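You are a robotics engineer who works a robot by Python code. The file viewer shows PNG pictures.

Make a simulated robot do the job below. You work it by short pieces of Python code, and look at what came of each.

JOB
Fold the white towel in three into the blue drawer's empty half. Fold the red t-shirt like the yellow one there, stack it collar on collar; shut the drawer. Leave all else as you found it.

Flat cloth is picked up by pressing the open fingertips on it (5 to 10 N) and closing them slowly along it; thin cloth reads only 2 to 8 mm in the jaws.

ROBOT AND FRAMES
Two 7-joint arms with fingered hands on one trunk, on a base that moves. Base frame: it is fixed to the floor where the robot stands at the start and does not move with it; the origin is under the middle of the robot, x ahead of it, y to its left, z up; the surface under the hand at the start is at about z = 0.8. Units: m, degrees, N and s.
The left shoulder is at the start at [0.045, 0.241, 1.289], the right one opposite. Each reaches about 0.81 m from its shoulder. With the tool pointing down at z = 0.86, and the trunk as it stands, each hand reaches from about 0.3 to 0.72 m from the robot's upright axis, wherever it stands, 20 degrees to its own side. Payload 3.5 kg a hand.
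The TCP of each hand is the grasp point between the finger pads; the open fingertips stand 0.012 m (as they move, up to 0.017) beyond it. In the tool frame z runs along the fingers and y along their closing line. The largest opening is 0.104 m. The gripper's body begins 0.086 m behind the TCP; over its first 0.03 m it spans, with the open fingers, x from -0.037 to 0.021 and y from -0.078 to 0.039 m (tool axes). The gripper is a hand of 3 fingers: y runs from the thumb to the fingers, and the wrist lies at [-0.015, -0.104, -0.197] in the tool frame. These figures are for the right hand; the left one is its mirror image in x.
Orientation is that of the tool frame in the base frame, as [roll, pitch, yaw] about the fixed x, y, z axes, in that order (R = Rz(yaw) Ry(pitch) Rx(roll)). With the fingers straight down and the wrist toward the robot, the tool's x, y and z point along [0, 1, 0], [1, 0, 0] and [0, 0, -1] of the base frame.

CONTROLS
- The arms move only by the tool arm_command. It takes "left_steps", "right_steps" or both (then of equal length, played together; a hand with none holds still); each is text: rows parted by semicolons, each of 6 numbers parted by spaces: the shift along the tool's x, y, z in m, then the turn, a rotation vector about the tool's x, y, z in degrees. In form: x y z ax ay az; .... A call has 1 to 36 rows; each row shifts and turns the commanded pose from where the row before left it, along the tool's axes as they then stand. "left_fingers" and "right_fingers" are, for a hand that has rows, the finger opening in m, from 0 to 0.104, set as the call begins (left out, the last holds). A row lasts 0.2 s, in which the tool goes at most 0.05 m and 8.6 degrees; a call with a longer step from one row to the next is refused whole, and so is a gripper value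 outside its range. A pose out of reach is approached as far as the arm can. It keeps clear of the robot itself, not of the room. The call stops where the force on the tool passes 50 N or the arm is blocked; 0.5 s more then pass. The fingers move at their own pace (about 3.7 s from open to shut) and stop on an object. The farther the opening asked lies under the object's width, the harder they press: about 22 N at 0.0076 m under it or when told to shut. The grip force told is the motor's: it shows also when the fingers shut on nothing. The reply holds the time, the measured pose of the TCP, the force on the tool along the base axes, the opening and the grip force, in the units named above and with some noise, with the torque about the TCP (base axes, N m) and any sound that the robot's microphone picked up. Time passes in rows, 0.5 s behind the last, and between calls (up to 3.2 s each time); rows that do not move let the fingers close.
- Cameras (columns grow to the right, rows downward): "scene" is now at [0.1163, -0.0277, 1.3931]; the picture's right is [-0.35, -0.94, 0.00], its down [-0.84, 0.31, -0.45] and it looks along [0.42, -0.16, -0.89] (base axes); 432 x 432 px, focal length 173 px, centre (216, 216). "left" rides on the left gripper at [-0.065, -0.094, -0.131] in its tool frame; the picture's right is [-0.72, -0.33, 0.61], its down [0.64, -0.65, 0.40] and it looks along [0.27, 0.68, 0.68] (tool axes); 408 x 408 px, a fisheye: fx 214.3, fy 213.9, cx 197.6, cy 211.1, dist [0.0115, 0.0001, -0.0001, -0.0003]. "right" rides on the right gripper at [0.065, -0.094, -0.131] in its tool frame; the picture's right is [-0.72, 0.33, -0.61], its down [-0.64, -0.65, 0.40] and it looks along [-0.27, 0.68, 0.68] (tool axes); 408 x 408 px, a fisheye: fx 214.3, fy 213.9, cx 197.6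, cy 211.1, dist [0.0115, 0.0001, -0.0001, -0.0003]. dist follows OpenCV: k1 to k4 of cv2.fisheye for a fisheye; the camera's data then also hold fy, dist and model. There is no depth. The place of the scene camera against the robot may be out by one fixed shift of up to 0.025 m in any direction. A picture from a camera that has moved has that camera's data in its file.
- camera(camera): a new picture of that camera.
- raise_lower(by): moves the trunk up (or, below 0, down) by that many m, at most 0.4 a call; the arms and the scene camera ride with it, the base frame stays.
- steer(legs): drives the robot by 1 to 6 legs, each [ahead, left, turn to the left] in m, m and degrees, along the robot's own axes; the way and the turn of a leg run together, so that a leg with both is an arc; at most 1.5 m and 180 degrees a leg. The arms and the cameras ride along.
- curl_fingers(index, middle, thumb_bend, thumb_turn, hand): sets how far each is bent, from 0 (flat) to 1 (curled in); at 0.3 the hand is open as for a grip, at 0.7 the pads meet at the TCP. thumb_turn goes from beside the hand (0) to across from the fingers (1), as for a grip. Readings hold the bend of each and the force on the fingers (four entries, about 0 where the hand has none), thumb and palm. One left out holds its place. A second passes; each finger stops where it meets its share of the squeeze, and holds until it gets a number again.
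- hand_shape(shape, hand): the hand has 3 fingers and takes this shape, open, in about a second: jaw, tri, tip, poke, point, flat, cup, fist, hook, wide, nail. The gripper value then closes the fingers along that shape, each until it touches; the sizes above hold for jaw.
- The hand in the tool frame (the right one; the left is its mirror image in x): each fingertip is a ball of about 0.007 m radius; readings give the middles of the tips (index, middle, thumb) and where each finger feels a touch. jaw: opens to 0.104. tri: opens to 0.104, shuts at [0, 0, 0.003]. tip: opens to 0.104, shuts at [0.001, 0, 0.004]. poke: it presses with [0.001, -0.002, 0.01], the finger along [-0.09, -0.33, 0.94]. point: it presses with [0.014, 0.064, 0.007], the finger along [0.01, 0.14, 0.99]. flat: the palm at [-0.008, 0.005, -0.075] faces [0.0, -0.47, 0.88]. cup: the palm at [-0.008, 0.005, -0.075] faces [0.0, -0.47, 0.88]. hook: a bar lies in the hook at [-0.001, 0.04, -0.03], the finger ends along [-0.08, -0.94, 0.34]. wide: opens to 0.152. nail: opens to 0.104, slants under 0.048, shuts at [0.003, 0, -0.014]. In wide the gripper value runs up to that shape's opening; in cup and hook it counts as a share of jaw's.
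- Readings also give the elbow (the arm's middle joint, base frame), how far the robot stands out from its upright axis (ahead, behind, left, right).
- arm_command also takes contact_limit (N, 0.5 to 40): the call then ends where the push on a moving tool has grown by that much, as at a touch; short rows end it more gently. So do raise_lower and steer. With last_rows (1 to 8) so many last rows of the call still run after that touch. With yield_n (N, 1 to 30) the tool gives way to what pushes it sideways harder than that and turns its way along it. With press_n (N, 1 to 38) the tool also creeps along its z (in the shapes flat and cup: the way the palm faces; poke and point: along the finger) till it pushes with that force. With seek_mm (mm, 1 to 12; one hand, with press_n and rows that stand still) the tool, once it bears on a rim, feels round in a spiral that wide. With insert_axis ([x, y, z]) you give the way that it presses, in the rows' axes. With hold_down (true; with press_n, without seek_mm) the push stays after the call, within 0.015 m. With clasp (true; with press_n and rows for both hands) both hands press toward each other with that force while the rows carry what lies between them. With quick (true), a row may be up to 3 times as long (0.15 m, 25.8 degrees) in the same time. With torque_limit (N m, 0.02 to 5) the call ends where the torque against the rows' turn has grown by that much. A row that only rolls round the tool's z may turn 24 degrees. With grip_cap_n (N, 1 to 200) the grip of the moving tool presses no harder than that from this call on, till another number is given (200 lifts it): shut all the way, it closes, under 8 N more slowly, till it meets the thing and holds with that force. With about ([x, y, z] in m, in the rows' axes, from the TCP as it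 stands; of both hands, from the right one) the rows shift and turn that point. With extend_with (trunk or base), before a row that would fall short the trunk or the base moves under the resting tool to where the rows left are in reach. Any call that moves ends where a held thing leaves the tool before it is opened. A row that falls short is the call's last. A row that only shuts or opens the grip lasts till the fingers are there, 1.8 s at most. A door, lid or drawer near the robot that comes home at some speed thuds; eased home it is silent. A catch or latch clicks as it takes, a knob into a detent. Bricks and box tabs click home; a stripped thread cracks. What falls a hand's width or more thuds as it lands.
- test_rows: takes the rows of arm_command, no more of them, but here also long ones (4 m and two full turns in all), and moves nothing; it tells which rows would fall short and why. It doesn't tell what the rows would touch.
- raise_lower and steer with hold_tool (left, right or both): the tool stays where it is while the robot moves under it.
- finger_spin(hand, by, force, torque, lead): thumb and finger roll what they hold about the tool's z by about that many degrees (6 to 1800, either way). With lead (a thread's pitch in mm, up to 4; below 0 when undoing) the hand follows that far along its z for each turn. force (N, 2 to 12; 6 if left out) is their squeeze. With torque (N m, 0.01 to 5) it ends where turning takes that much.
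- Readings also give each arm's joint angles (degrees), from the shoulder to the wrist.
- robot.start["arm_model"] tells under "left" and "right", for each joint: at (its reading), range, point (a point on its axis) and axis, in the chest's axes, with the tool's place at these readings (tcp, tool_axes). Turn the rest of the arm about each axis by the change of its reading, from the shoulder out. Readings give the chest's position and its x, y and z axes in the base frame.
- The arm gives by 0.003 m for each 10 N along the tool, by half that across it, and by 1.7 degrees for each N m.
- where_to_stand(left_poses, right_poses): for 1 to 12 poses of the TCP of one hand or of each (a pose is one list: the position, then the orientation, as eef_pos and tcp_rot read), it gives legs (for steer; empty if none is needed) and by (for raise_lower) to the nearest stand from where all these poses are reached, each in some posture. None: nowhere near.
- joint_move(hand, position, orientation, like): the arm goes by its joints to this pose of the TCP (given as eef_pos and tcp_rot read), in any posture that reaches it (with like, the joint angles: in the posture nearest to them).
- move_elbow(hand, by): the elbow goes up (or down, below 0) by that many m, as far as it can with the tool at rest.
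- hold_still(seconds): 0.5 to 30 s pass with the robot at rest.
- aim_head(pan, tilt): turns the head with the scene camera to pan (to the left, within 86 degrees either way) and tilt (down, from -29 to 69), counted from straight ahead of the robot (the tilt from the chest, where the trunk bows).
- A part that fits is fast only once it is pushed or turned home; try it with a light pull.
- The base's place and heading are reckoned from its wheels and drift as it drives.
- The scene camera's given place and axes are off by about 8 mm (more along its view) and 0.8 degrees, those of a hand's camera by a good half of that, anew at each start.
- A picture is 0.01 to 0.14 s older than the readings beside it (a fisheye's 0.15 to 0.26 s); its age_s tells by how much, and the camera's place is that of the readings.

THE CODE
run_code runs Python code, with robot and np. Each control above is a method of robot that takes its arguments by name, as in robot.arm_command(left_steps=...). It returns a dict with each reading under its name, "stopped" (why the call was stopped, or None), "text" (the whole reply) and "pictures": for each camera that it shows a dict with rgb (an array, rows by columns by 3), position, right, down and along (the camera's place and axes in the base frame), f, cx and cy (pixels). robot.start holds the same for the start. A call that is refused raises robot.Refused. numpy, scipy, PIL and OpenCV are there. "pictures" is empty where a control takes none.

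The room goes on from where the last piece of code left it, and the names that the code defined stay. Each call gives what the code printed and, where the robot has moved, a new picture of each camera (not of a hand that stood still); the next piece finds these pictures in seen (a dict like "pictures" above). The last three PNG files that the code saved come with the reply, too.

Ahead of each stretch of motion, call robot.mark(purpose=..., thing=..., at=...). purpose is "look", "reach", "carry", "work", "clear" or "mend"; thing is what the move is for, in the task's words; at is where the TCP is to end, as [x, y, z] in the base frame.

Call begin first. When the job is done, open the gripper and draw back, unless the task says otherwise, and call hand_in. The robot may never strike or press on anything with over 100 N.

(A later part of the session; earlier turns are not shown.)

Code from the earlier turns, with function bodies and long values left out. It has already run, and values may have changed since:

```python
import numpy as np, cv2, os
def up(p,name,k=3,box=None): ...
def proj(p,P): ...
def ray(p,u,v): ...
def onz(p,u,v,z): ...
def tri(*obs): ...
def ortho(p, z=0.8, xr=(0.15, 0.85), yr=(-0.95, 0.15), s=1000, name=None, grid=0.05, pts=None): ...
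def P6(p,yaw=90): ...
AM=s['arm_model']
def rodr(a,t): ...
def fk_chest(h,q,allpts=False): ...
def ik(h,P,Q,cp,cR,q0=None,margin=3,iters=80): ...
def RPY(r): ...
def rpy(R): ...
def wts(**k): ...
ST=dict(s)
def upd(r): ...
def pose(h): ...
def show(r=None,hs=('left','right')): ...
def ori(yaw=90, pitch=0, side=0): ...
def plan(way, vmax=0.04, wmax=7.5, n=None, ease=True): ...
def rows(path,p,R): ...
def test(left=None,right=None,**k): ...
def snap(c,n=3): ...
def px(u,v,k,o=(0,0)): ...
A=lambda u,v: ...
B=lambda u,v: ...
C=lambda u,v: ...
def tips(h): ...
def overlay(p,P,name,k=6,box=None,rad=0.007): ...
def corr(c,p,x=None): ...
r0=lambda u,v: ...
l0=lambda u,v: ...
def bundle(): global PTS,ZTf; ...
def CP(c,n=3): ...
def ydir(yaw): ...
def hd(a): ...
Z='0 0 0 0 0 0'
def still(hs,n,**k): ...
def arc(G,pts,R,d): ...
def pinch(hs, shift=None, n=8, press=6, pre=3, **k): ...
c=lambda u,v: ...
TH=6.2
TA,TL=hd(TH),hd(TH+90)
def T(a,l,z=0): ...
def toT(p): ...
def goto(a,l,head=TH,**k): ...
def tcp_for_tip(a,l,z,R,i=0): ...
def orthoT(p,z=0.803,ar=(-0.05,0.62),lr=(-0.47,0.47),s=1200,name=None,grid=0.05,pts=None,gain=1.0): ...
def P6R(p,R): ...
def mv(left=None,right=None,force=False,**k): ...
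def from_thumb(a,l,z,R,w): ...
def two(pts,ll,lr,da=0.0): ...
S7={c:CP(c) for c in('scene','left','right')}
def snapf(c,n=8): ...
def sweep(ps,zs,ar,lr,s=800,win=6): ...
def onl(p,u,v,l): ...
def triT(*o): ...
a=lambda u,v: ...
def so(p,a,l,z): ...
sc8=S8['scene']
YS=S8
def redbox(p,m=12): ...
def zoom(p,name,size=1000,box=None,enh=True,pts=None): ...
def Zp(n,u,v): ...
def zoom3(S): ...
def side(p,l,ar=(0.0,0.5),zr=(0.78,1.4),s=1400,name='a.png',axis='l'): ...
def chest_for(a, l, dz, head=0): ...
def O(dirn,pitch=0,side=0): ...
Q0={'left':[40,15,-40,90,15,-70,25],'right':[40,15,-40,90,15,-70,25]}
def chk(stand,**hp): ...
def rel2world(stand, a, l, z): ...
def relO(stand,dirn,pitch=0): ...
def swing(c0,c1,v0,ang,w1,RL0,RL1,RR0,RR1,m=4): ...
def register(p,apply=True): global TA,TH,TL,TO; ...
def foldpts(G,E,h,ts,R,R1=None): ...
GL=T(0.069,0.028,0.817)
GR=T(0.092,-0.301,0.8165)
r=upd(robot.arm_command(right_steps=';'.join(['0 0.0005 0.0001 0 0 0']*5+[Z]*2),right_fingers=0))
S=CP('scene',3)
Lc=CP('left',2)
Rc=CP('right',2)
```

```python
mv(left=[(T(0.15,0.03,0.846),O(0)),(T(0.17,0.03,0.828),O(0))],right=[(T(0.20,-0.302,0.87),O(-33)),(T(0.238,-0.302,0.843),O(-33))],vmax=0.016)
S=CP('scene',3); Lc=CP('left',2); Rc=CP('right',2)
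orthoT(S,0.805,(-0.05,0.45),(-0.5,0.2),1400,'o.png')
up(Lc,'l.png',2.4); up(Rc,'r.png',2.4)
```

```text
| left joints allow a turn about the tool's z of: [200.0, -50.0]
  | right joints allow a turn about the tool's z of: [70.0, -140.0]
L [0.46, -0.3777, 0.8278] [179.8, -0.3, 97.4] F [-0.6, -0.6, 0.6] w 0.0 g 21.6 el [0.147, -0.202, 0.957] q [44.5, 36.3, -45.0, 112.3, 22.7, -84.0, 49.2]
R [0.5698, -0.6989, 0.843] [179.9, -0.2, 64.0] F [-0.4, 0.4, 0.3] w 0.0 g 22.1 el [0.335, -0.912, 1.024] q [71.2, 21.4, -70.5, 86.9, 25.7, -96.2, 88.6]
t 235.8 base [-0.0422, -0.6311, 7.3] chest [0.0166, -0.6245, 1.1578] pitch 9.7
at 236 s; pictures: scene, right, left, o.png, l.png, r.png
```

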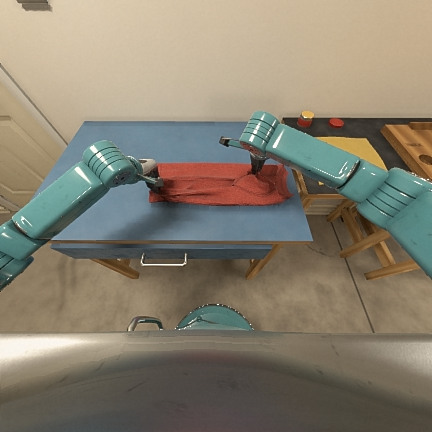

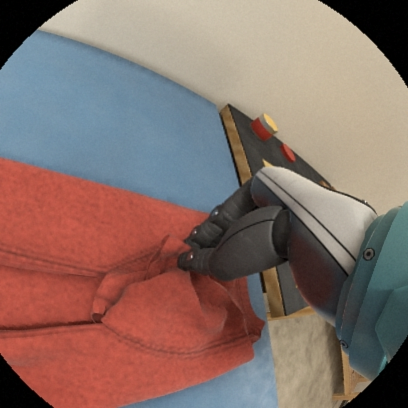

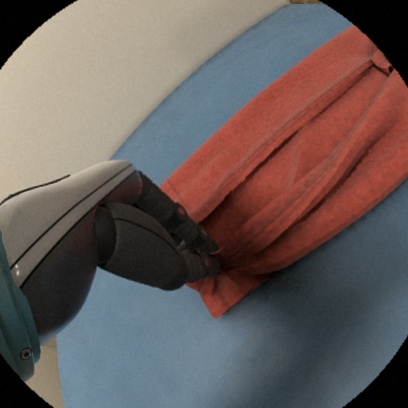

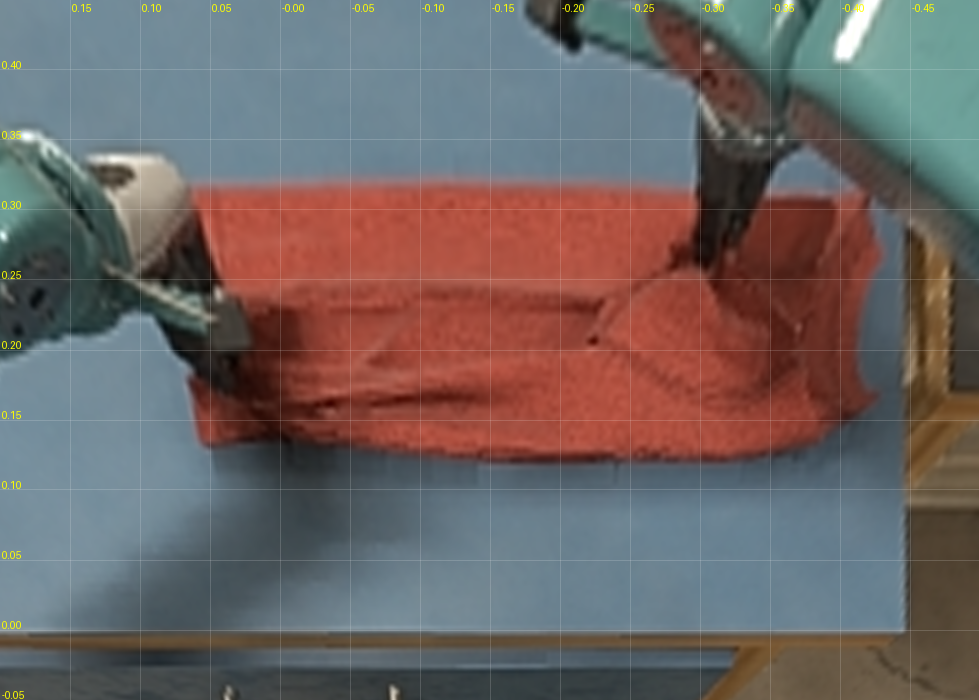

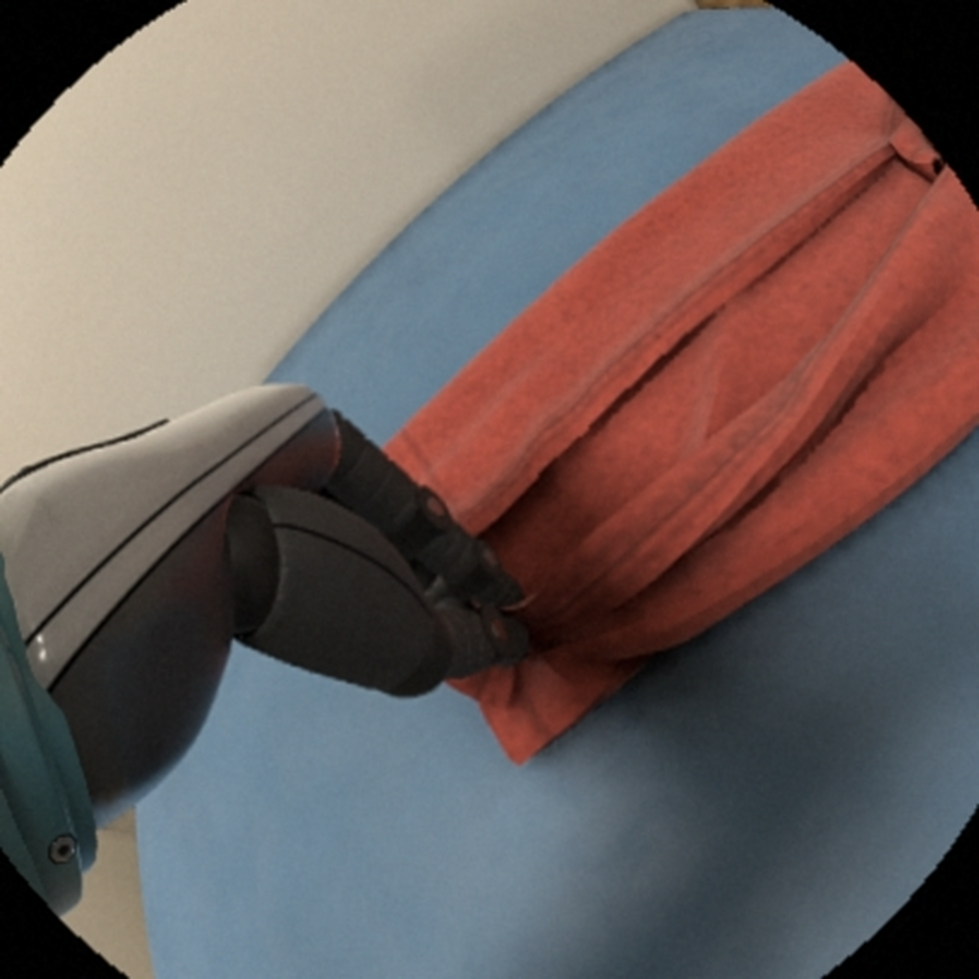

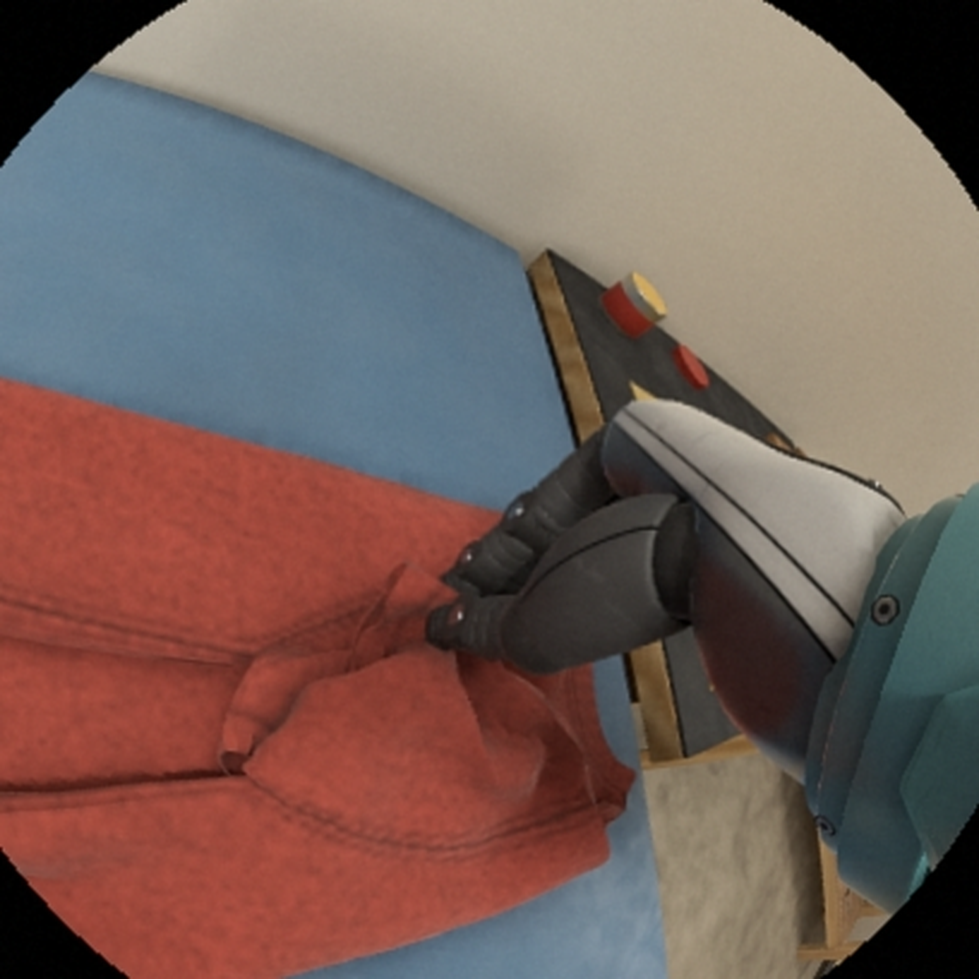

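```python
robot.mark(purpose='clear',thing='red t-shirt',at=[float(x) for x in T(0.235,0.05,0.89)])
mv(left=[(T(0.182,0.03,0.826),O(0,7))],right=[(T(0.246,-0.304,0.835),O(-33))],lf=0.024,rf=0.028,n=5,ease=False)
Lc=CP('left',2); Rc=CP('right',2)
up(Lc,'l.png',2.4); up(Rc,'r.png',2.4)
```

```text
| left joints allow a turn about the tool's z of: [210.0, -60.0]
  | right joints allow a turn about the tool's z of: [60.0, -130.0]
L [0.4727, -0.3764, 0.8261] [173.2, 0.1, 97.1] F [-0.5, -0.6, -0.3] w 0.0255 g 0.0 el [0.136, -0.2, 0.951] q [41.9, 37.2, -45.3, 113.1, 16.2, -77.6, 50.8]
R [0.5773, -0.6991, 0.8352] [179.7, 0.1, 64.3] F [-0.7, -0.3, 0.4] w 0.0291 g 0.0 el [0.335, -0.908, 1.023] q [71.1, 20.6, -70.8, 84.1, 25.1, -94.2, 87.7]
t 237.1 base [-0.0422, -0.6311, 7.3] chest [0.0167, -0.6245, 1.1578] pitch 9.7
at 237 s; pictures: scene, right, left, l.png, r.png
```

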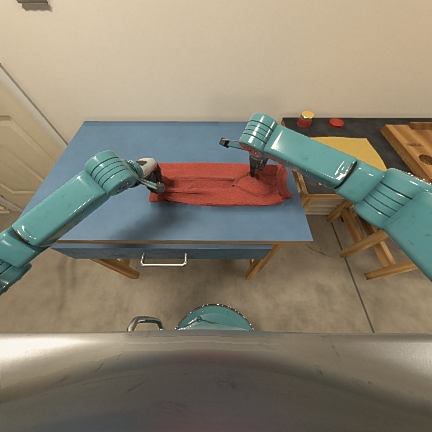

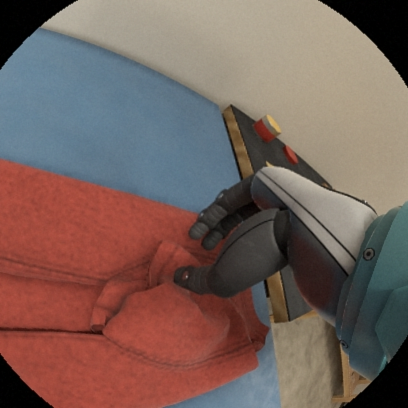

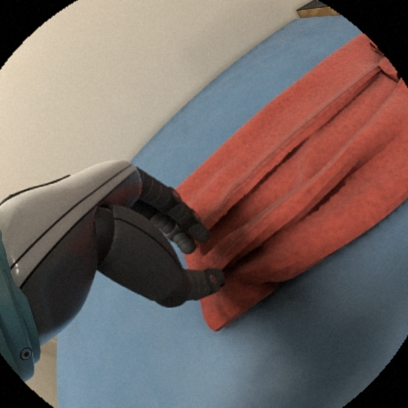

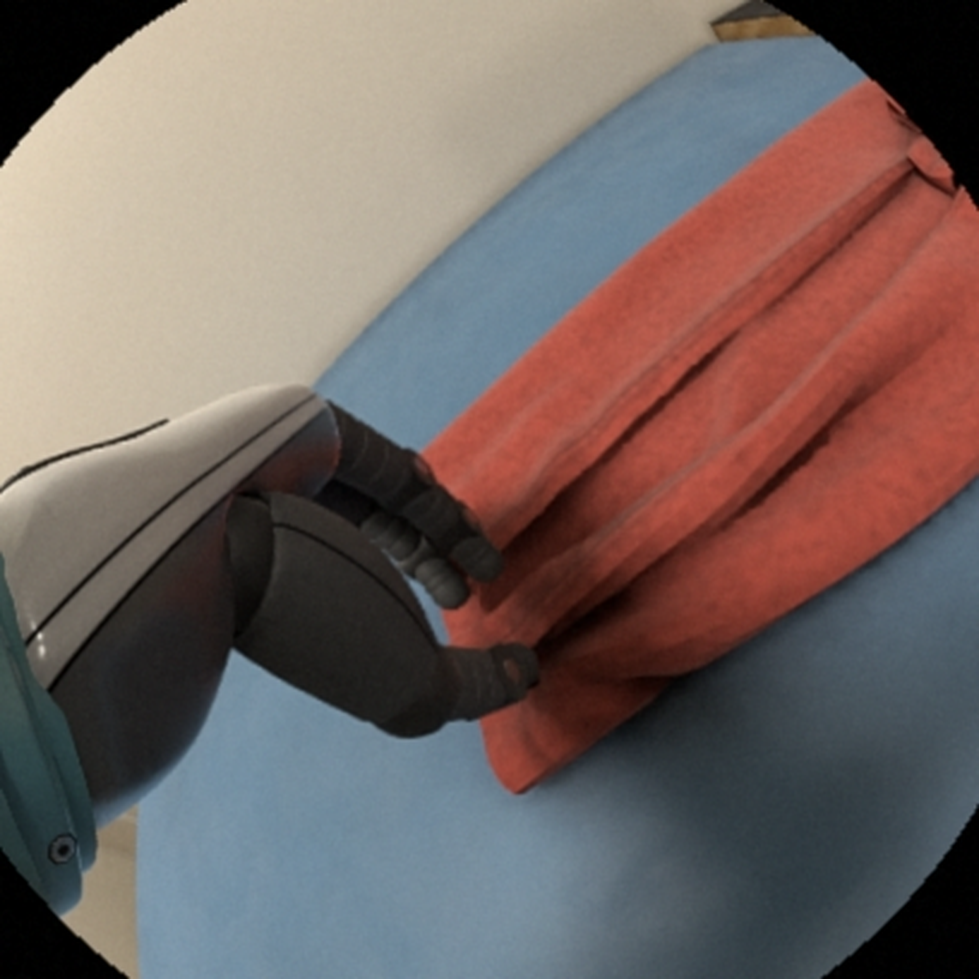

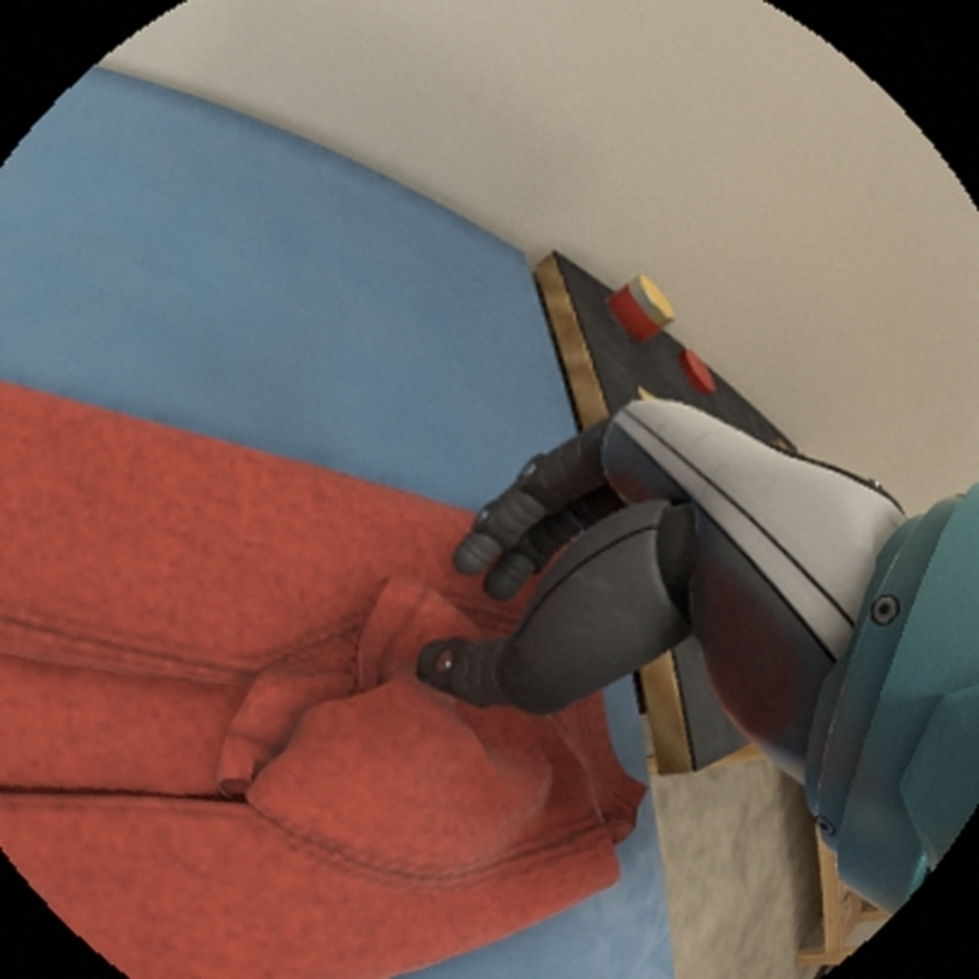

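```python
mv(left=[(T(0.205,0.03,0.8245),O(0,14)),(T(0.228,0.03,0.826),O(0,16)),(T(0.243,0.04,0.85),O(0,12)),(T(0.23,0.08,0.89),O(-10,5))],
   right=[(T(0.255,-0.302,0.836),O(-33)),(T(0.268,-0.298,0.84),O(-31)),(T(0.275,-0.30,0.865),O(-25)),(T(0.27,-0.31,0.90),O(-10))],vmax=0.016)
Rprev=Rc; Lprev=Lc
S=CP('scene',3); Lc=CP('left',2); Rc=CP('right',2)
orthoT(S,0.805,(-0.05,0.45),(-0.5,0.2),1400,'o.png')
up(Lc,'l.png',2.4); up(Rc,'r.png',2.4)
```

```text
| left joints allow a turn about the tool's z of: [120.0, -70.0]
  | right joints allow a turn about the tool's z of: [80.0, -100.0]
L [0.5134, -0.3203, 0.8909] [174.7, 0.0, 87.0] F [-0.5, 0.3, -0.5] w 0.0253 g 0.1 el [0.156, -0.168, 1.003] q [53.9, 43.9, -41.4, 104.2, 39.6, -71.8, 31.5]
R [0.6033, -0.7024, 0.9] [-180.0, 0.2, 87.3] F [0.2, -0.4, -0.2] w 0.0291 g 0.0 el [0.343, -0.942, 1.06] q [77.9, 27.4, -68.2, 87.1, 36.7, -83.1, 63.3]
t 239.5 base [-0.0422, -0.6311, 7.3] chest [0.0168, -0.6244, 1.1573] pitch 9.8
at 240 s; pictures: scene, right, left, o.png, l.png, r.png
```

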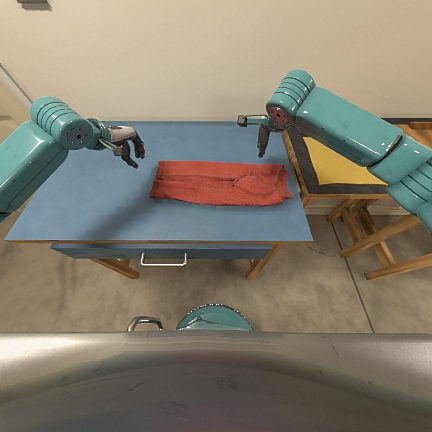

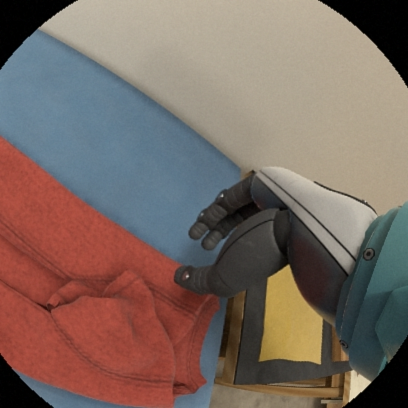

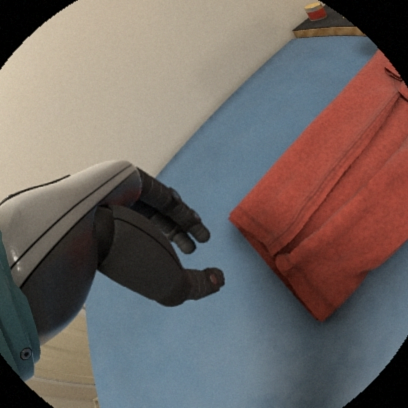

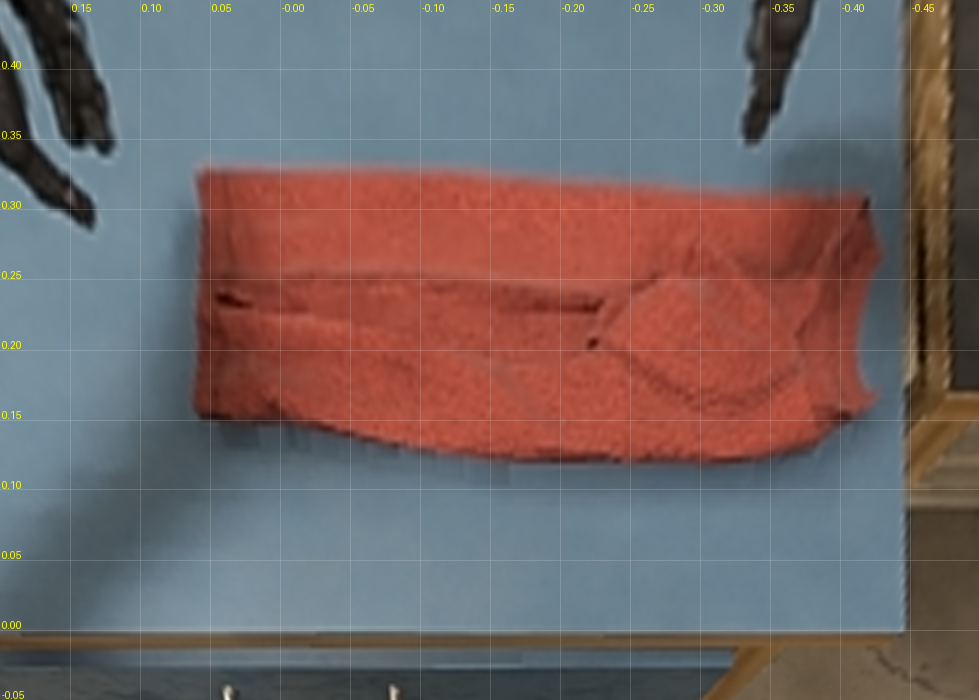

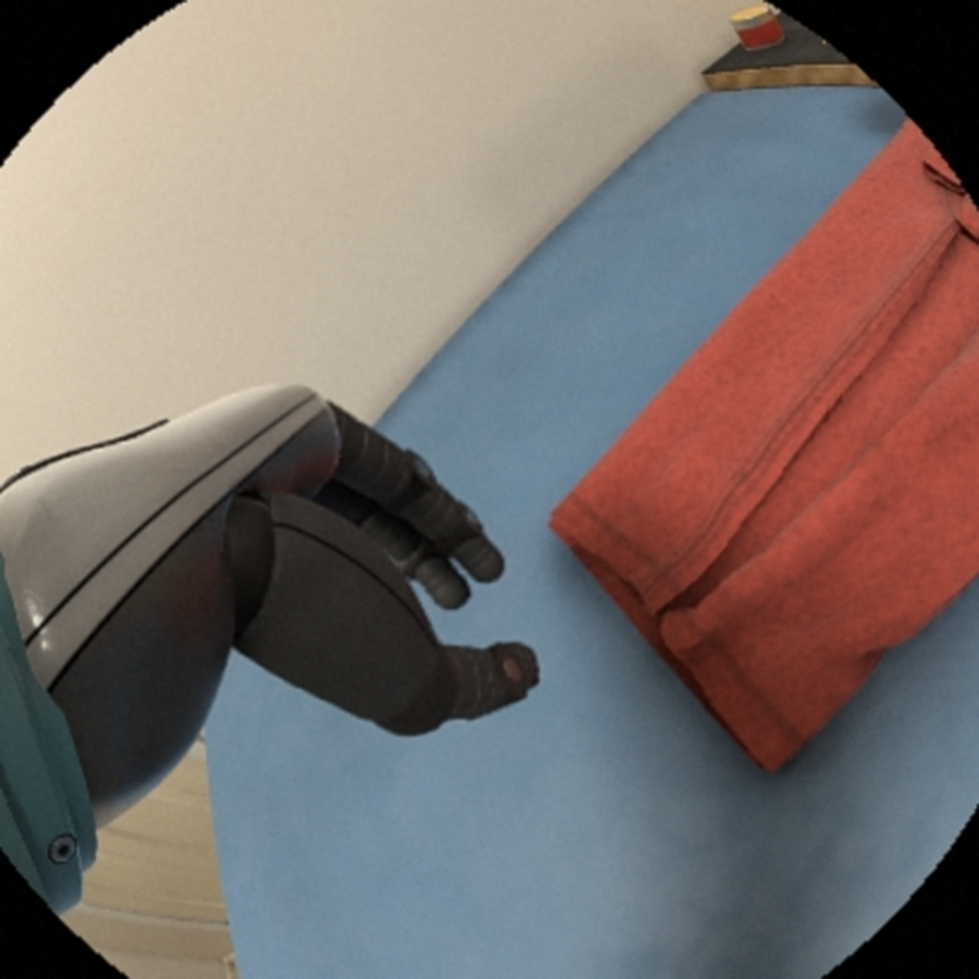

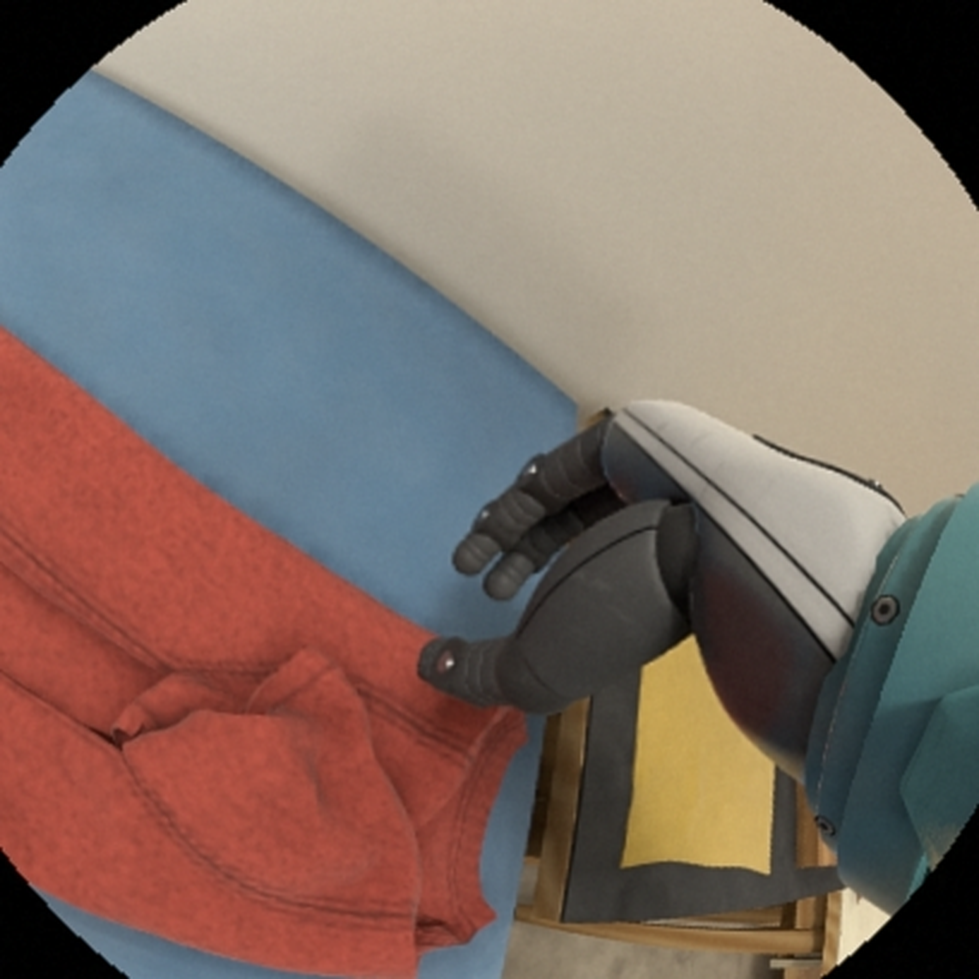

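```python
print('sleeve bulge',triT((Rc,205/2.4,712/2.4),(Rprev,330/2.4,697/2.4)))
print('cuff corner',triT((Rc,308/2.4,647/2.4),(Rprev,392/2.4,576/2.4)))
print('collar pt near',triT((Rc,495/2.4,917/2.4),(Rprev,645/2.4,790/2.4)))
print('near fold corner',triT((Rc,418/2.4,975/2.4),(Rprev,619/2.4,880/2.4)))
print('collar pt far',toT(onz(Rc,527/2.4,738/2.4,0.803)))
print('hem',toT(onz(Lc,552/2.4,520/2.4,0.806)),toT(onz(Lc,770/2.4,770/2.4,0.803)),toT(onz(Lc,660/2.4,625/2.4,0.812)))
for st in [(-0.26,-0.17,-0.133,0),(-0.30,-0.17,-0.133,0)]:
  for aL,aR in((0.298,0.178),(0.178,0.298)):
    print('left at',aL)
    chk(st,left=(T(aL,0.04,0.815),O(-55)),right=(T(aR,0.04,0.815),O(60)))
    chk(st,left=(T(aL-.01,-0.17,1.0),O(-55)),right=(T(aR-.01,-0.17,1.0),O(60)))
    chk(st,left=(T(aL-.02,-0.40,0.84),O(-60)),right=(T(aR-.02,-0.40,0.84),O(55)))
print([j['range'] for j in robot.start['arm_model']['left']['joints']] if 'joints' in robot.start['arm_model']['left'] else robot.start['arm_model']['left'])
```

```text
sleeve bulge (array([ 0.214, -0.254]), np.float64(0.83), [[0.5, -0.9], [-0.1, 1.4]])
cuff corner (array([ 0.262, -0.287]), np.float64(0.815), [[-0.1, 0.5], [-0.0, -0.6]])
collar pt near (array([ 0.159, -0.432]), np.float64(0.807), [[-0.6, 1.2], [0.1, -1.4]])
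near fold corner (array([ 0.127, -0.38 ]), np.float64(0.822), [[-0.9, 1.2], [0.3, -1.5]])
collar pt far [ 0.27  -0.434]
hem [0.319 0.05 ] [0.148 0.055] [0.223 0.047]
left at 0.298
(-0.26, -0.17, -0.133, 0) l ok  q[49, 38, -36, 88, 68, -69, -29] elz 0.97 | r ok  q[51, -16, -60, 75, 25, -71, 7] elz 0.95
(-0.26, -0.17, -0.133, 0) l ok  q[70, 7, -37, 91, 51, -95, -1] elz 1.02 | r ok  q[61, 9, -37, 120, 53, -107, 12] elz 0.98
(-0.26, -0.17, -0.133, 0) l NO(0.008) q[84, -20, -90, 42, 73, -44, 5] elz 1.08 | r ok  q[25, 59, -25, 124, 69, -65, -14] elz 1.00
left at 0.178
(-0.26, -0.17, -0.133, 0) l ok  q[29, 52, -31, 119, 64, -65, -14] elz 0.98 | r NO(0.008) q[81, -20, -90, 36, 77, -41, -4] elz 1.07
(-0.26, -0.17, -0.133, 0) l ok  q[60, 7, -37, 121, 49, -109, 16] elz 0.98 | r ok  q[71, 8, -38, 89, 55, -94, -5] elz 1.03
(-0.26, -0.17, -0.133, 0) l ok  q[52, -20, -60, 77, 23, -75, 10] elz 0.96 | r ok  q[46, 43, -33, 95, 70, -72, -27] elz 0.98
left at 0.298
(-0.3, -0.17, -0.133, 0) l ok  q[55, 32, -38, 75, 69, -69, -35] elz 0.98 | r ok  q[56, -18, -57, 64, 29, -66, 2] elz 0.97
(-0.3, -0.17, -0.133, 0) l ok  q[75, 5, -38, 79, 52, -90, -7] elz 1.05 | r ok  q[64, 9, -37, 110, 53, -102, 6] elz 1.00
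(-0.3, -0.17, -0.133, 0) l NO(0.025) q[84, -20, -90, 36, 78, -40, -3] elz 1.08 | r ok  q[33, 53, -28, 115, 70, -68, -18] elz 0.99
left at 0.178
(-0.3, -0.17, -0.133, 0) l ok  q[36, 48, -33, 109, 66, -67, -19] elz 0.97 | r NO(0.028) q[82, -20, -90, 31, 82, -37, -11] elz 1.07
(-0.3, -0.17, -0.133, 0) l ok  q[63, 8, -37, 112, 49, -104, 11] elz 0.99 | r ok  q[76, 5, -38, 77, 56, -89, -12] elz 1.05
(-0.3, -0.17, -0.133, 0) l ok  q[58, -20, -60, 67, 30, -69, 7] elz 0.98 | r ok  q[53, 37, -35, 83, 70, -72, -33] elz 0.99
{'at': [24.37, -7.44, -58.8, 118.83, -19.96, -114.94, 48.62], 'range': [[-66.0, 170.0], [-23.0, 147.0], [-147.0, 147.0], [2.0, 144.0], [-164.0, 164.0], [-115.0, 115.0], [-172.0, 172.0]], 'point': [[0.02, 0.1735, 0.0], [0.02, 0.2405, 0.0], [0.057, 0.2288, -0.0817], [0.1556, 0.1771, -0.2634], [0.1875, 0.1015, -0.2184], [0.2208, -0.0274, -0.0837], [0.2569, -0.0274, -0.1252]], 'axis': [[0.0, -1.0, 0.0], [0.9109, 0.0, 0.4127], [-0.4092, 0.1295, 0.9032], [-0.8068, -0.5136, -0.2919], [-0.176, 0.6806, -0.7112], [-0.5659, -0.6611, -0.4926], [-0.6562, -0.0006, 0.7546]], 'slides': [False, False, False, False, False, False, False], 'tcp': [0.3388, -0.0424, -0.2732], 'tool_axes': [[-0.0004, 1.0, 0.0005], [0.9976, 0.0003, 0.0699], [0.0699, 0.0005, -0.9976]]}
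at 240 s; pictures: none, as the robot has not moved
```

```python
print('neighbour feet',[toT(onz(S,u,v,0)).tolist() for u,v in[(343,255),(367,278),(247,277),(135,277)]],'top corner',toT(onz(S,303,196,0.82)))
print(ST['stands out'] if 'stands out' in ST else [ (k,ST[k]) for k in ST if 'stand' in k])
VL,VR=58,108
print('--- hem pinch')
for st in [(-0.25,-0.30,-0.133,45),(-0.25,-0.35,-0.133,50),(-0.25,-0.40,-0.133,55),(-0.23,-0.52,-0.133,60),(-0.23,-0.52,-0.2,62)]:
    chk(st,left=(T(0.18,0.038,0.815),O(VL,-2)),right=(T(0.295,0.038,0.815),O(VR,-2)))
print('--- hem laid')
for st in [(-0.25,-0.55,-0.133,45),(-0.25,-0.62,-0.133,45),(-0.25,-0.70,-0.133,50),(-0.25,-0.55,-0.133,25),(-0.25,-0.55,-0.133,35)]:
    chk(st,left=(T(0.16,-0.40,0.84),O(VL,15)),right=(T(0.275,-0.40,0.84),O(VR,15)))
print('--- fold pinch')
for st in [(-0.25,-0.55,-0.133,45),(-0.25,-0.62,-0.133,45),(-0.25,-0.70,-0.133,50),(-0.25,-0.55,-0.133,25),(-0.25,-0.55,-0.133,35)]:
    chk(st,left=(T(0.16,-0.205,0.82),O(VL,-6)),right=(T(0.28,-0.205,0.82),O(VR,-6)))
```

```text
neighbour feet [[0.219, -1.124], [0.053, -1.232], [0.056, -0.386], [0.052, 0.406]] top corner [ 0.148 -0.449]
[0.69, 0.24, 0.51, 0.43]
--- hem pinch
(-0.25, -0.3, -0.133, 45) l ok  q[48, -17, -45, 74, -14, -94, 58] elz 0.94 | r ok  q[64, 20, -42, 60, 67, -71, -43] elz 1.00
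(-0.25, -0.35, -0.133, 50) l ok  q[54, -19, -44, 63, -10, -86, 55] elz 0.97 | r ok  q[66, 19, -40, 53, 67, -69, -44] elz 1.01
(-0.25, -0.4, -0.133, 55) l ok  q[66, -20, -52, 46, 4, -75, 56] elz 1.01 | r ok  q[70, 17, -39, 42, 66, -67, -48] elz 1.03
(-0.23, -0.52, -0.133, 60) l NO(0.019) q[84, -20, -90, 19, 52, -48, 51] elz 1.08 | r NO(0.036) q[83, 3, -44, 7, 72, -53, -58] elz 1.09
(-0.23, -0.52, -0.2, 62) l NO(0.006) q[95, -20, -90, 27, 57, -59, 52] elz 1.05 | r NO(0.002) q[92, 7, -33, 11, 62, -65, -53] elz 1.05
--- hem laid
(-0.25, -0.55, -0.133, 45) l NO(0.030) q[51, -20, -85, 85, -13, -112, 90] elz 0.95 | r ok  q[28, 60, -25, 103, 99, -54, -52] elz 1.01
(-0.25, -0.62, -0.133, 45) l ok  q[44, -20, -72, 83, -26, -106, 77] elz 0.93 | r ok  q[40, 48, -32, 95, 90, -58, -46] elz 0.98
(-0.25, -0.7, -0.133, 50) l ok  q[39, -20, -59, 82, -33, -93, 63] elz 0.92 | r ok  q[45, 43, -33, 88, 85, -57, -43] elz 0.98
(-0.25, -0.55, -0.133, 25) l ok  q[28, -19, -58, 94, -51, -112, 70] elz 0.89 | r ok  q[54, 28, -42, 81, 89, -68, -56] elz 0.97
(-0.25, -0.55, -0.133, 35) l NO(0.007) q[38, -20, -71, 87, -35, -112, 79] elz 0.92 | r ok  q[44, 43, -35, 93, 92, -63, -52] elz 0.98
--- fold pinch
(-0.25, -0.55, -0.133, 45) l ok  q[48, -14, -44, 78, -9, -98, 56] elz 0.94 | r ok  q[65, 18, -43, 61, 63, -74, -39] elz 1.00
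(-0.25, -0.62, -0.133, 45) l ok  q[52, -9, -39, 74, -4, -93, 51] elz 0.95 | r ok  q[81, -2, -42, 18, 64, -65, -56] elz 1.08
(-0.25, -0.7, -0.133, 50) l ok  q[63, -11, -37, 52, 2, -79, 45] elz 1.00 | r NO(0.034) q[84, -5, -46, 7, 68, -57, -57] elz 1.09
(-0.25, -0.55, -0.133, 25) l ok  q[38, 7, -33, 104, -8, -110, 59] elz 0.90 | r NO(0.036) q[79, -15, -51, 20, 67, -64, -58] elz 1.07
(-0.25, -0.55, -0.133, 35) l ok  q[43, -3, -39, 92, -9, -105, 57] elz 0.92 | r ok  q[75, -2, -46, 34, 64, -70, -52] elz 1.05
at 240 s; pictures: none, as the robot has not moved
```

```python
def marg(stand,**hp):
    cp,cR=chest_for(*stand); m=1e9; qs=[]
    for h,(P,R) in hp.items():
        q,e=ik(h,P,R,cp,cR,Q0[h],margin=6); rg=np.array(AM[h]['range'],float)
        if e>1e-3: return -e*1000
        m=min(m,(q[3]-2)/3,115-abs(q[5]),144-q[3], 6+ (90+q[2])/4 if q[1]<-16.5 else 99)
    return m
res=[]
for hg in (30,38,45,52):
  for a0 in (-0.25,-0.29):
    s1=[(marg((a0,l0,-0.133,hg),left=(T(0.181,0.039,0.815),O(VL,-2)),right=(T(0.292,0.032,0.815),O(VR,-2))),l0) for l0 in np.arange(-0.4,-0.15,0.04)]
    s2=[(marg((a0,l0,-0.133,hg),left=(T(0.155,-0.41,0.84),O(VL,8)),right=(T(0.28,-0.41,0.84),O(VR,8))),l0) for l0 in np.arange(-0.72,-0.5,0.04)]
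    print(hg,a0,'start',[(round(l,2),round(m)) for m,l in s1],'end',[(round(l,2),round(m)) for m,l in s2])
```

```text
30 -0.25 start [(np.float64(-0.4), -66), (np.float64(-0.36), -38), (np.float64(-0.32), -33), (np.float64(-0.28), 10), (np.float64(-0.24), 9), (np.float64(-0.2), 7), (np.float64(-0.16), 6)] end [(np.float64(-0.72), 7), (np.float64(-0.68), 6), (np.float64(-0.64), 6), (np.float64(-0.6), -5), (np.float64(-0.56), -18), (np.float64(-0.52), -33)]
30 -0.29 start [(np.float64(-0.4), -83), (np.float64(-0.36), -56), (np.float64(-0.32), -36), (np.float64(-0.28), -29), (np.float64(-0.24), 9), (np.float64(-0.2), 12), (np.float64(-0.16), 10)] end [(np.float64(-0.72), 8), (np.float64(-0.68), 9), (np.float64(-0.64), 8), (np.float64(-0.6), -4), (np.float64(-0.56), -18), (np.float64(-0.52), -33)]
38 -0.25 start [(np.float64(-0.4), -36), (np.float64(-0.36), -29), (np.float64(-0.32), 12), (np.float64(-0.28), 15), (np.float64(-0.24), 14), (np.float64(-0.2), 11), (np.float64(-0.16), 8)] end [(np.float64(-0.72), 12), (np.float64(-0.68), 10), (np.float64(-0.64), 8), (np.float64(-0.6), -10), (np.float64(-0.56), -25), (np.float64(-0.52), -40)]
38 -0.29 start [(np.float64(-0.4), -54), (np.float64(-0.36), -31), (np.float64(-0.32), -17), (np.float64(-0.28), 12), (np.float64(-0.24), 16), (np.float64(-0.2), 13), (np.float64(-0.16), -3)] end [(np.float64(-0.72), 17), (np.float64(-0.68), 14), (np.float64(-0.64), 9), (np.float64(-0.6), 7), (np.float64(-0.56), -24), (np.float64(-0.52), -47)]
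45 -0.25 start [(np.float64(-0.4), -33), (np.float64(-0.36), 12), (np.float64(-0.32), 18), (np.float64(-0.28), 16), (np.float64(-0.24), 14), (np.float64(-0.2), 10), (np.float64(-0.16), -11)] end [(np.float64(-0.72), 16), (np.float64(-0.68), 12), (np.float64(-0.64), 7), (np.float64(-0.6), -9), (np.float64(-0.56), -31), (np.float64(-0.52), -59)]
45 -0.29 start [(np.float64(-0.4), -31), (np.float64(-0.36), -9), (np.float64(-0.32), 12), (np.float64(-0.28), 12), (np.float64(-0.24), -3), (np.float64(-0.2), -27), (np.float64(-0.16), -50)] end [(np.float64(-0.72), 14), (np.float64(-0.68), 11), (np.float64(-0.64), -8), (np.float64(-0.6), -40), (np.float64(-0.56), -69), (np.float64(-0.52), -94)]
52 -0.25 start [(np.float64(-0.4), 12), (np.float64(-0.36), 15), (np.float64(-0.32), 13), (np.float64(-0.28), 9), (np.float64(-0.24), -9), (np.float64(-0.2), -37), (np.float64(-0.16), -62)] end [(np.float64(-0.72), 12), (np.float64(-0.68), 8), (np.float64(-0.64), -24), (np.float64(-0.6), -51), (np.float64(-0.56), -71), (np.float64(-0.52), -98)]
52 -0.29 start [(np.float64(-0.4), -11), (np.float64(-0.36), -12), (np.float64(-0.32), -19), (np.float64(-0.28), -31), (np.float64(-0.24), -48), (np.float64(-0.2), -68), (np.float64(-0.16), -92)] end [(np.float64(-0.72), -6), (np.float64(-0.68), -34), (np.float64(-0.64), -58), (np.float64(-0.6), -61), (np.float64(-0.56), -97), (np.float64(-0.52), -134)]
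at 240 s; pictures: none, as the robot has not moved
```

```python
c=[]
def yel(im):
    f=im.astype(float); return int(((f[...,0]>140)&(f[...,1]>110)&(f[...,2]<0.45*f[...,0])&(f[...,1]>0.72*f[...,0])).sum())
for k,v in list(globals().items()):
    if isinstance(v,dict) and 'rgb' in v: c.append((yel(v['rgb']),k,v['rgb'].shape))
    elif isinstance(v,dict):
        for kk,vv in v.items():
            if isinstance(vv,dict) and 'rgb' in vv: c.append((yel(vv['rgb']),k+'.'+str(kk),vv['rgb'].shape))
print(sorted(c,reverse=True)[:14])
import glob,os
print([(f,int(os.path.getmtime(f))%100000) for f in sorted(glob.glob('*.png'),key=os.path.getmtime)])
```

```text
[(10797, 'S1.right', (408, 408, 3)), (8539, 'YS.left', (408, 408, 3)), (8539, 'S8.left', (408, 408, 3)), (6988, 'S1.left', (408, 408, 3)), (6655, 'S4.right', (408, 408, 3)), (6655, 'S3.right', (408, 408, 3)), (5505, 'S7.left', (408, 408, 3)), (5477, 'F.left', (408, 408, 3)), (3618, 'sc8', (432, 432, 3)), (3618, 'YS.scene', (432, 432, 3)), (3618, 'S8.scene', (432, 432, 3)), (3603, 'S6.right', (408, 408, 3)), (2995, 'S1.scene', (432, 432, 3)), (2971, 'S5.scene', (432, 432, 3))]
[('a.png', 50337), ('b.png', 50337), ('c.png', 50337), ('o2.png', 50635), ('o.png', 51101), ('l.png', 51101), ('r.png', 51102)]
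at 240 s; pictures: none, as the robot has not moved
```

```python
def ybox(im,m=25):
    f=im.astype(float); k=((f[...,0]>140)&(f[...,1]>110)&(f[...,2]<0.45*f[...,0])&(f[...,1]>0.72*f[...,0])).astype(np.uint8)
    n,lab,st,_=cv2.connectedComponentsWithStats(k); i=1+np.argmax(st[1:,4]); x,y,w,h=st[i,:4]
    return (max(0,x-m),max(0,y-m),min(im.shape[1],x+w+m),min(im.shape[0],y+h+m))
up(YS['left'],'a.png',5,ybox(YS['left']['rgb'],40)); up(sc8,'b.png',8,ybox(sc8['rgb'])); up(S7['left'],'c.png',4,ybox(S7['left']['rgb'],40))
```

```text
at 240 s; pictures: a.png, b.png, c.png
```

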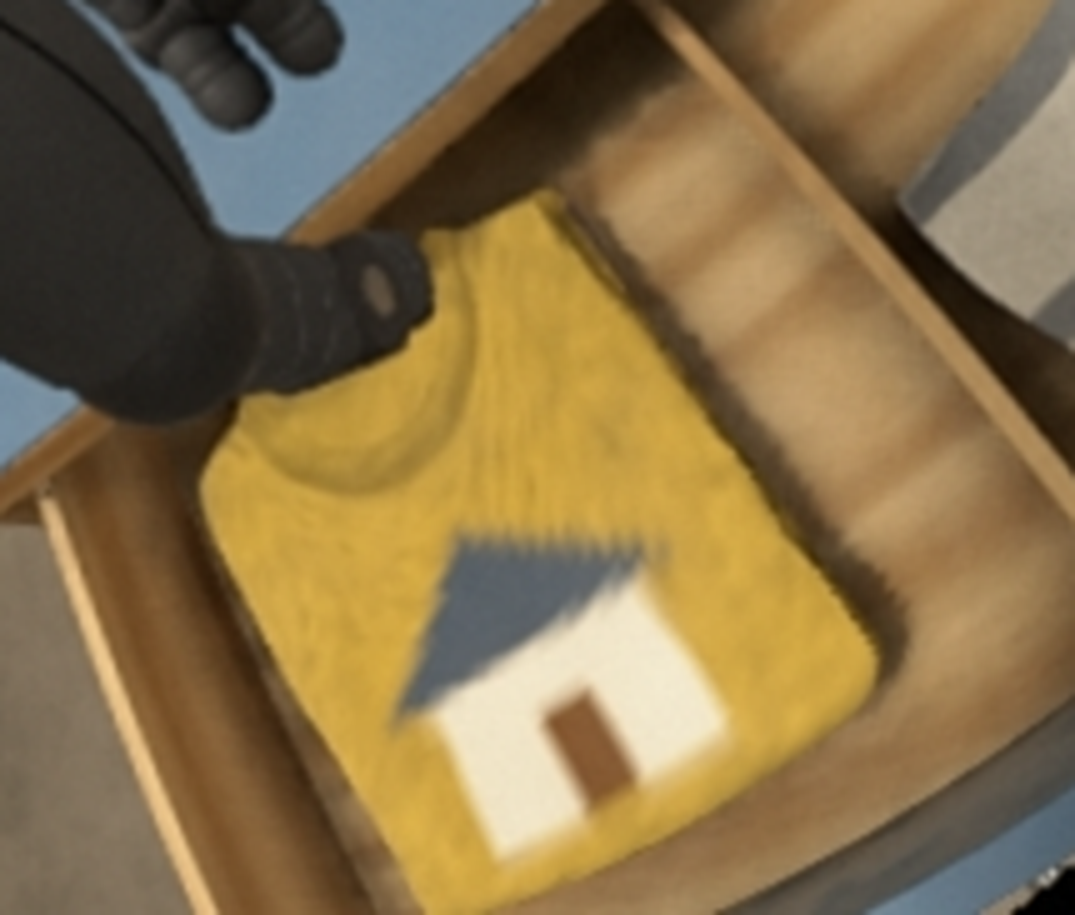

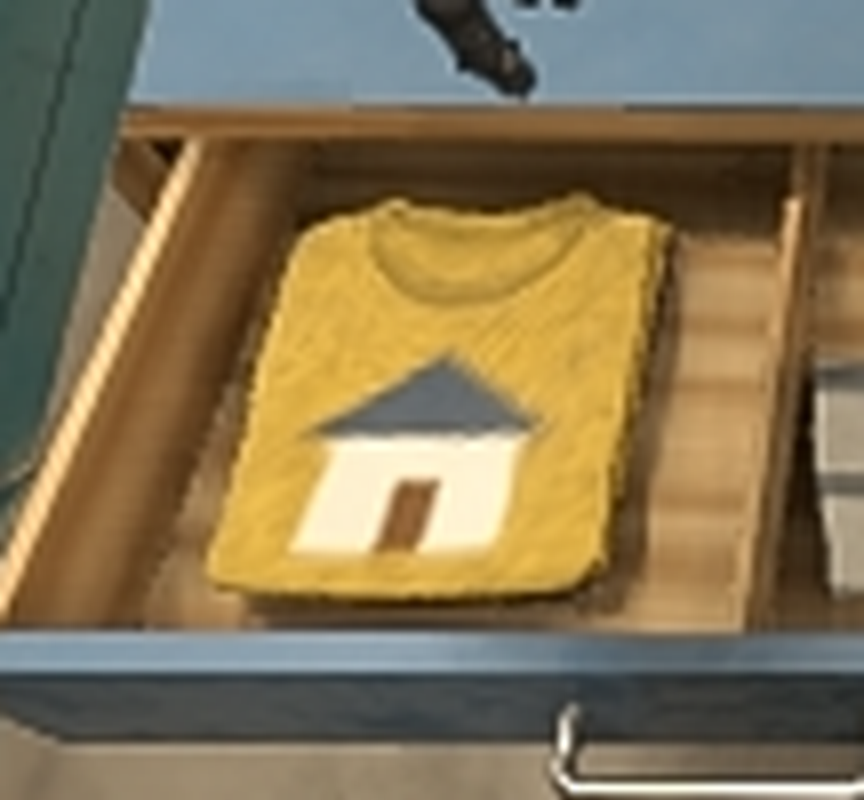

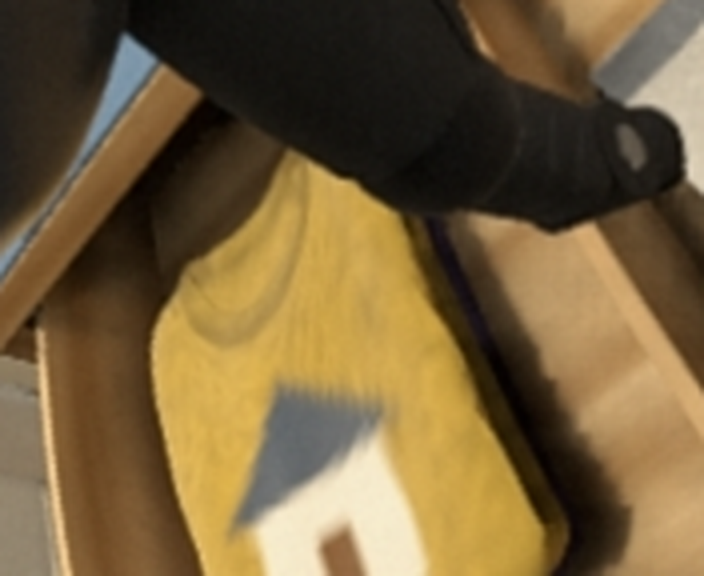

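```python
robot.mark(purpose='reach',thing='red t-shirt',at=[float(x) for x in T(0.181,0.039,0.817)])
goto(-0.258,-0.335,TH+43)
S=CP('scene',4); register(S); print(toT(ST['robot x, y, heading']),ST['robot x, y, heading'][2]-TH)
print(toT(pose('left')[0]),toT(pose('right')[0]))
orthoT(S,0.805,(-0.05,0.45),(-0.5,0.2),1400,'o.png')
GL=T(0.181,0.036,0.819); GR=T(0.292,0.029,0.819)
test(left=[(GL+[0,0,0.04],O(VL,-2)),(GL,O(VL,-2))],right=[(GR+[0,0,0.04],O(VR,-2)),(GR,O(VR,-2))])
```

```text
L [0.2792, -0.1864, 0.8905] [174.7, 0.0, 129.5] F [-0.2, -0.4, -0.4] w 0.0253 g 0.1 el [-0.087, -0.315, 1.003] q [53.9, 43.8, -41.5, 104.1, 39.5, -71.8, 31.6]
R [0.6033, -0.4073, 0.8999] [180.0, 0.2, 129.7] F [0.4, 0.2, -0.2] w 0.0291 g 0.0 el [0.573, -0.76, 1.06] q [77.9, 27.3, -68.2, 87.1, 36.7, -83.1, 63.3]
t 242.0 base [0.0771, -0.792, 49.8] chest [0.118, -0.7459, 1.1573] pitch 9.8
base in table frame [-0.262 -0.333]
table shift [0.0085 0.001 ] turn -0.07 n [33, 45] mad 0.0011
[-0.271 -0.334] 42.651742868569364
[0.005 0.242] [ 0.299 -0.018]
13 rows: every row is in reach
left fingertips at the last pose, as now bent (base frame): [[0.493, -0.354, 0.814], [0.477, -0.346, 0.814], [0.471, -0.387, 0.816]]
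right fingertips at the last pose, as now bent (base frame): [[0.576, -0.346, 0.814], [0.592, -0.338, 0.814], [0.6, -0.382, 0.817]]
at 242 s; pictures: scene, right, left, o.png
```

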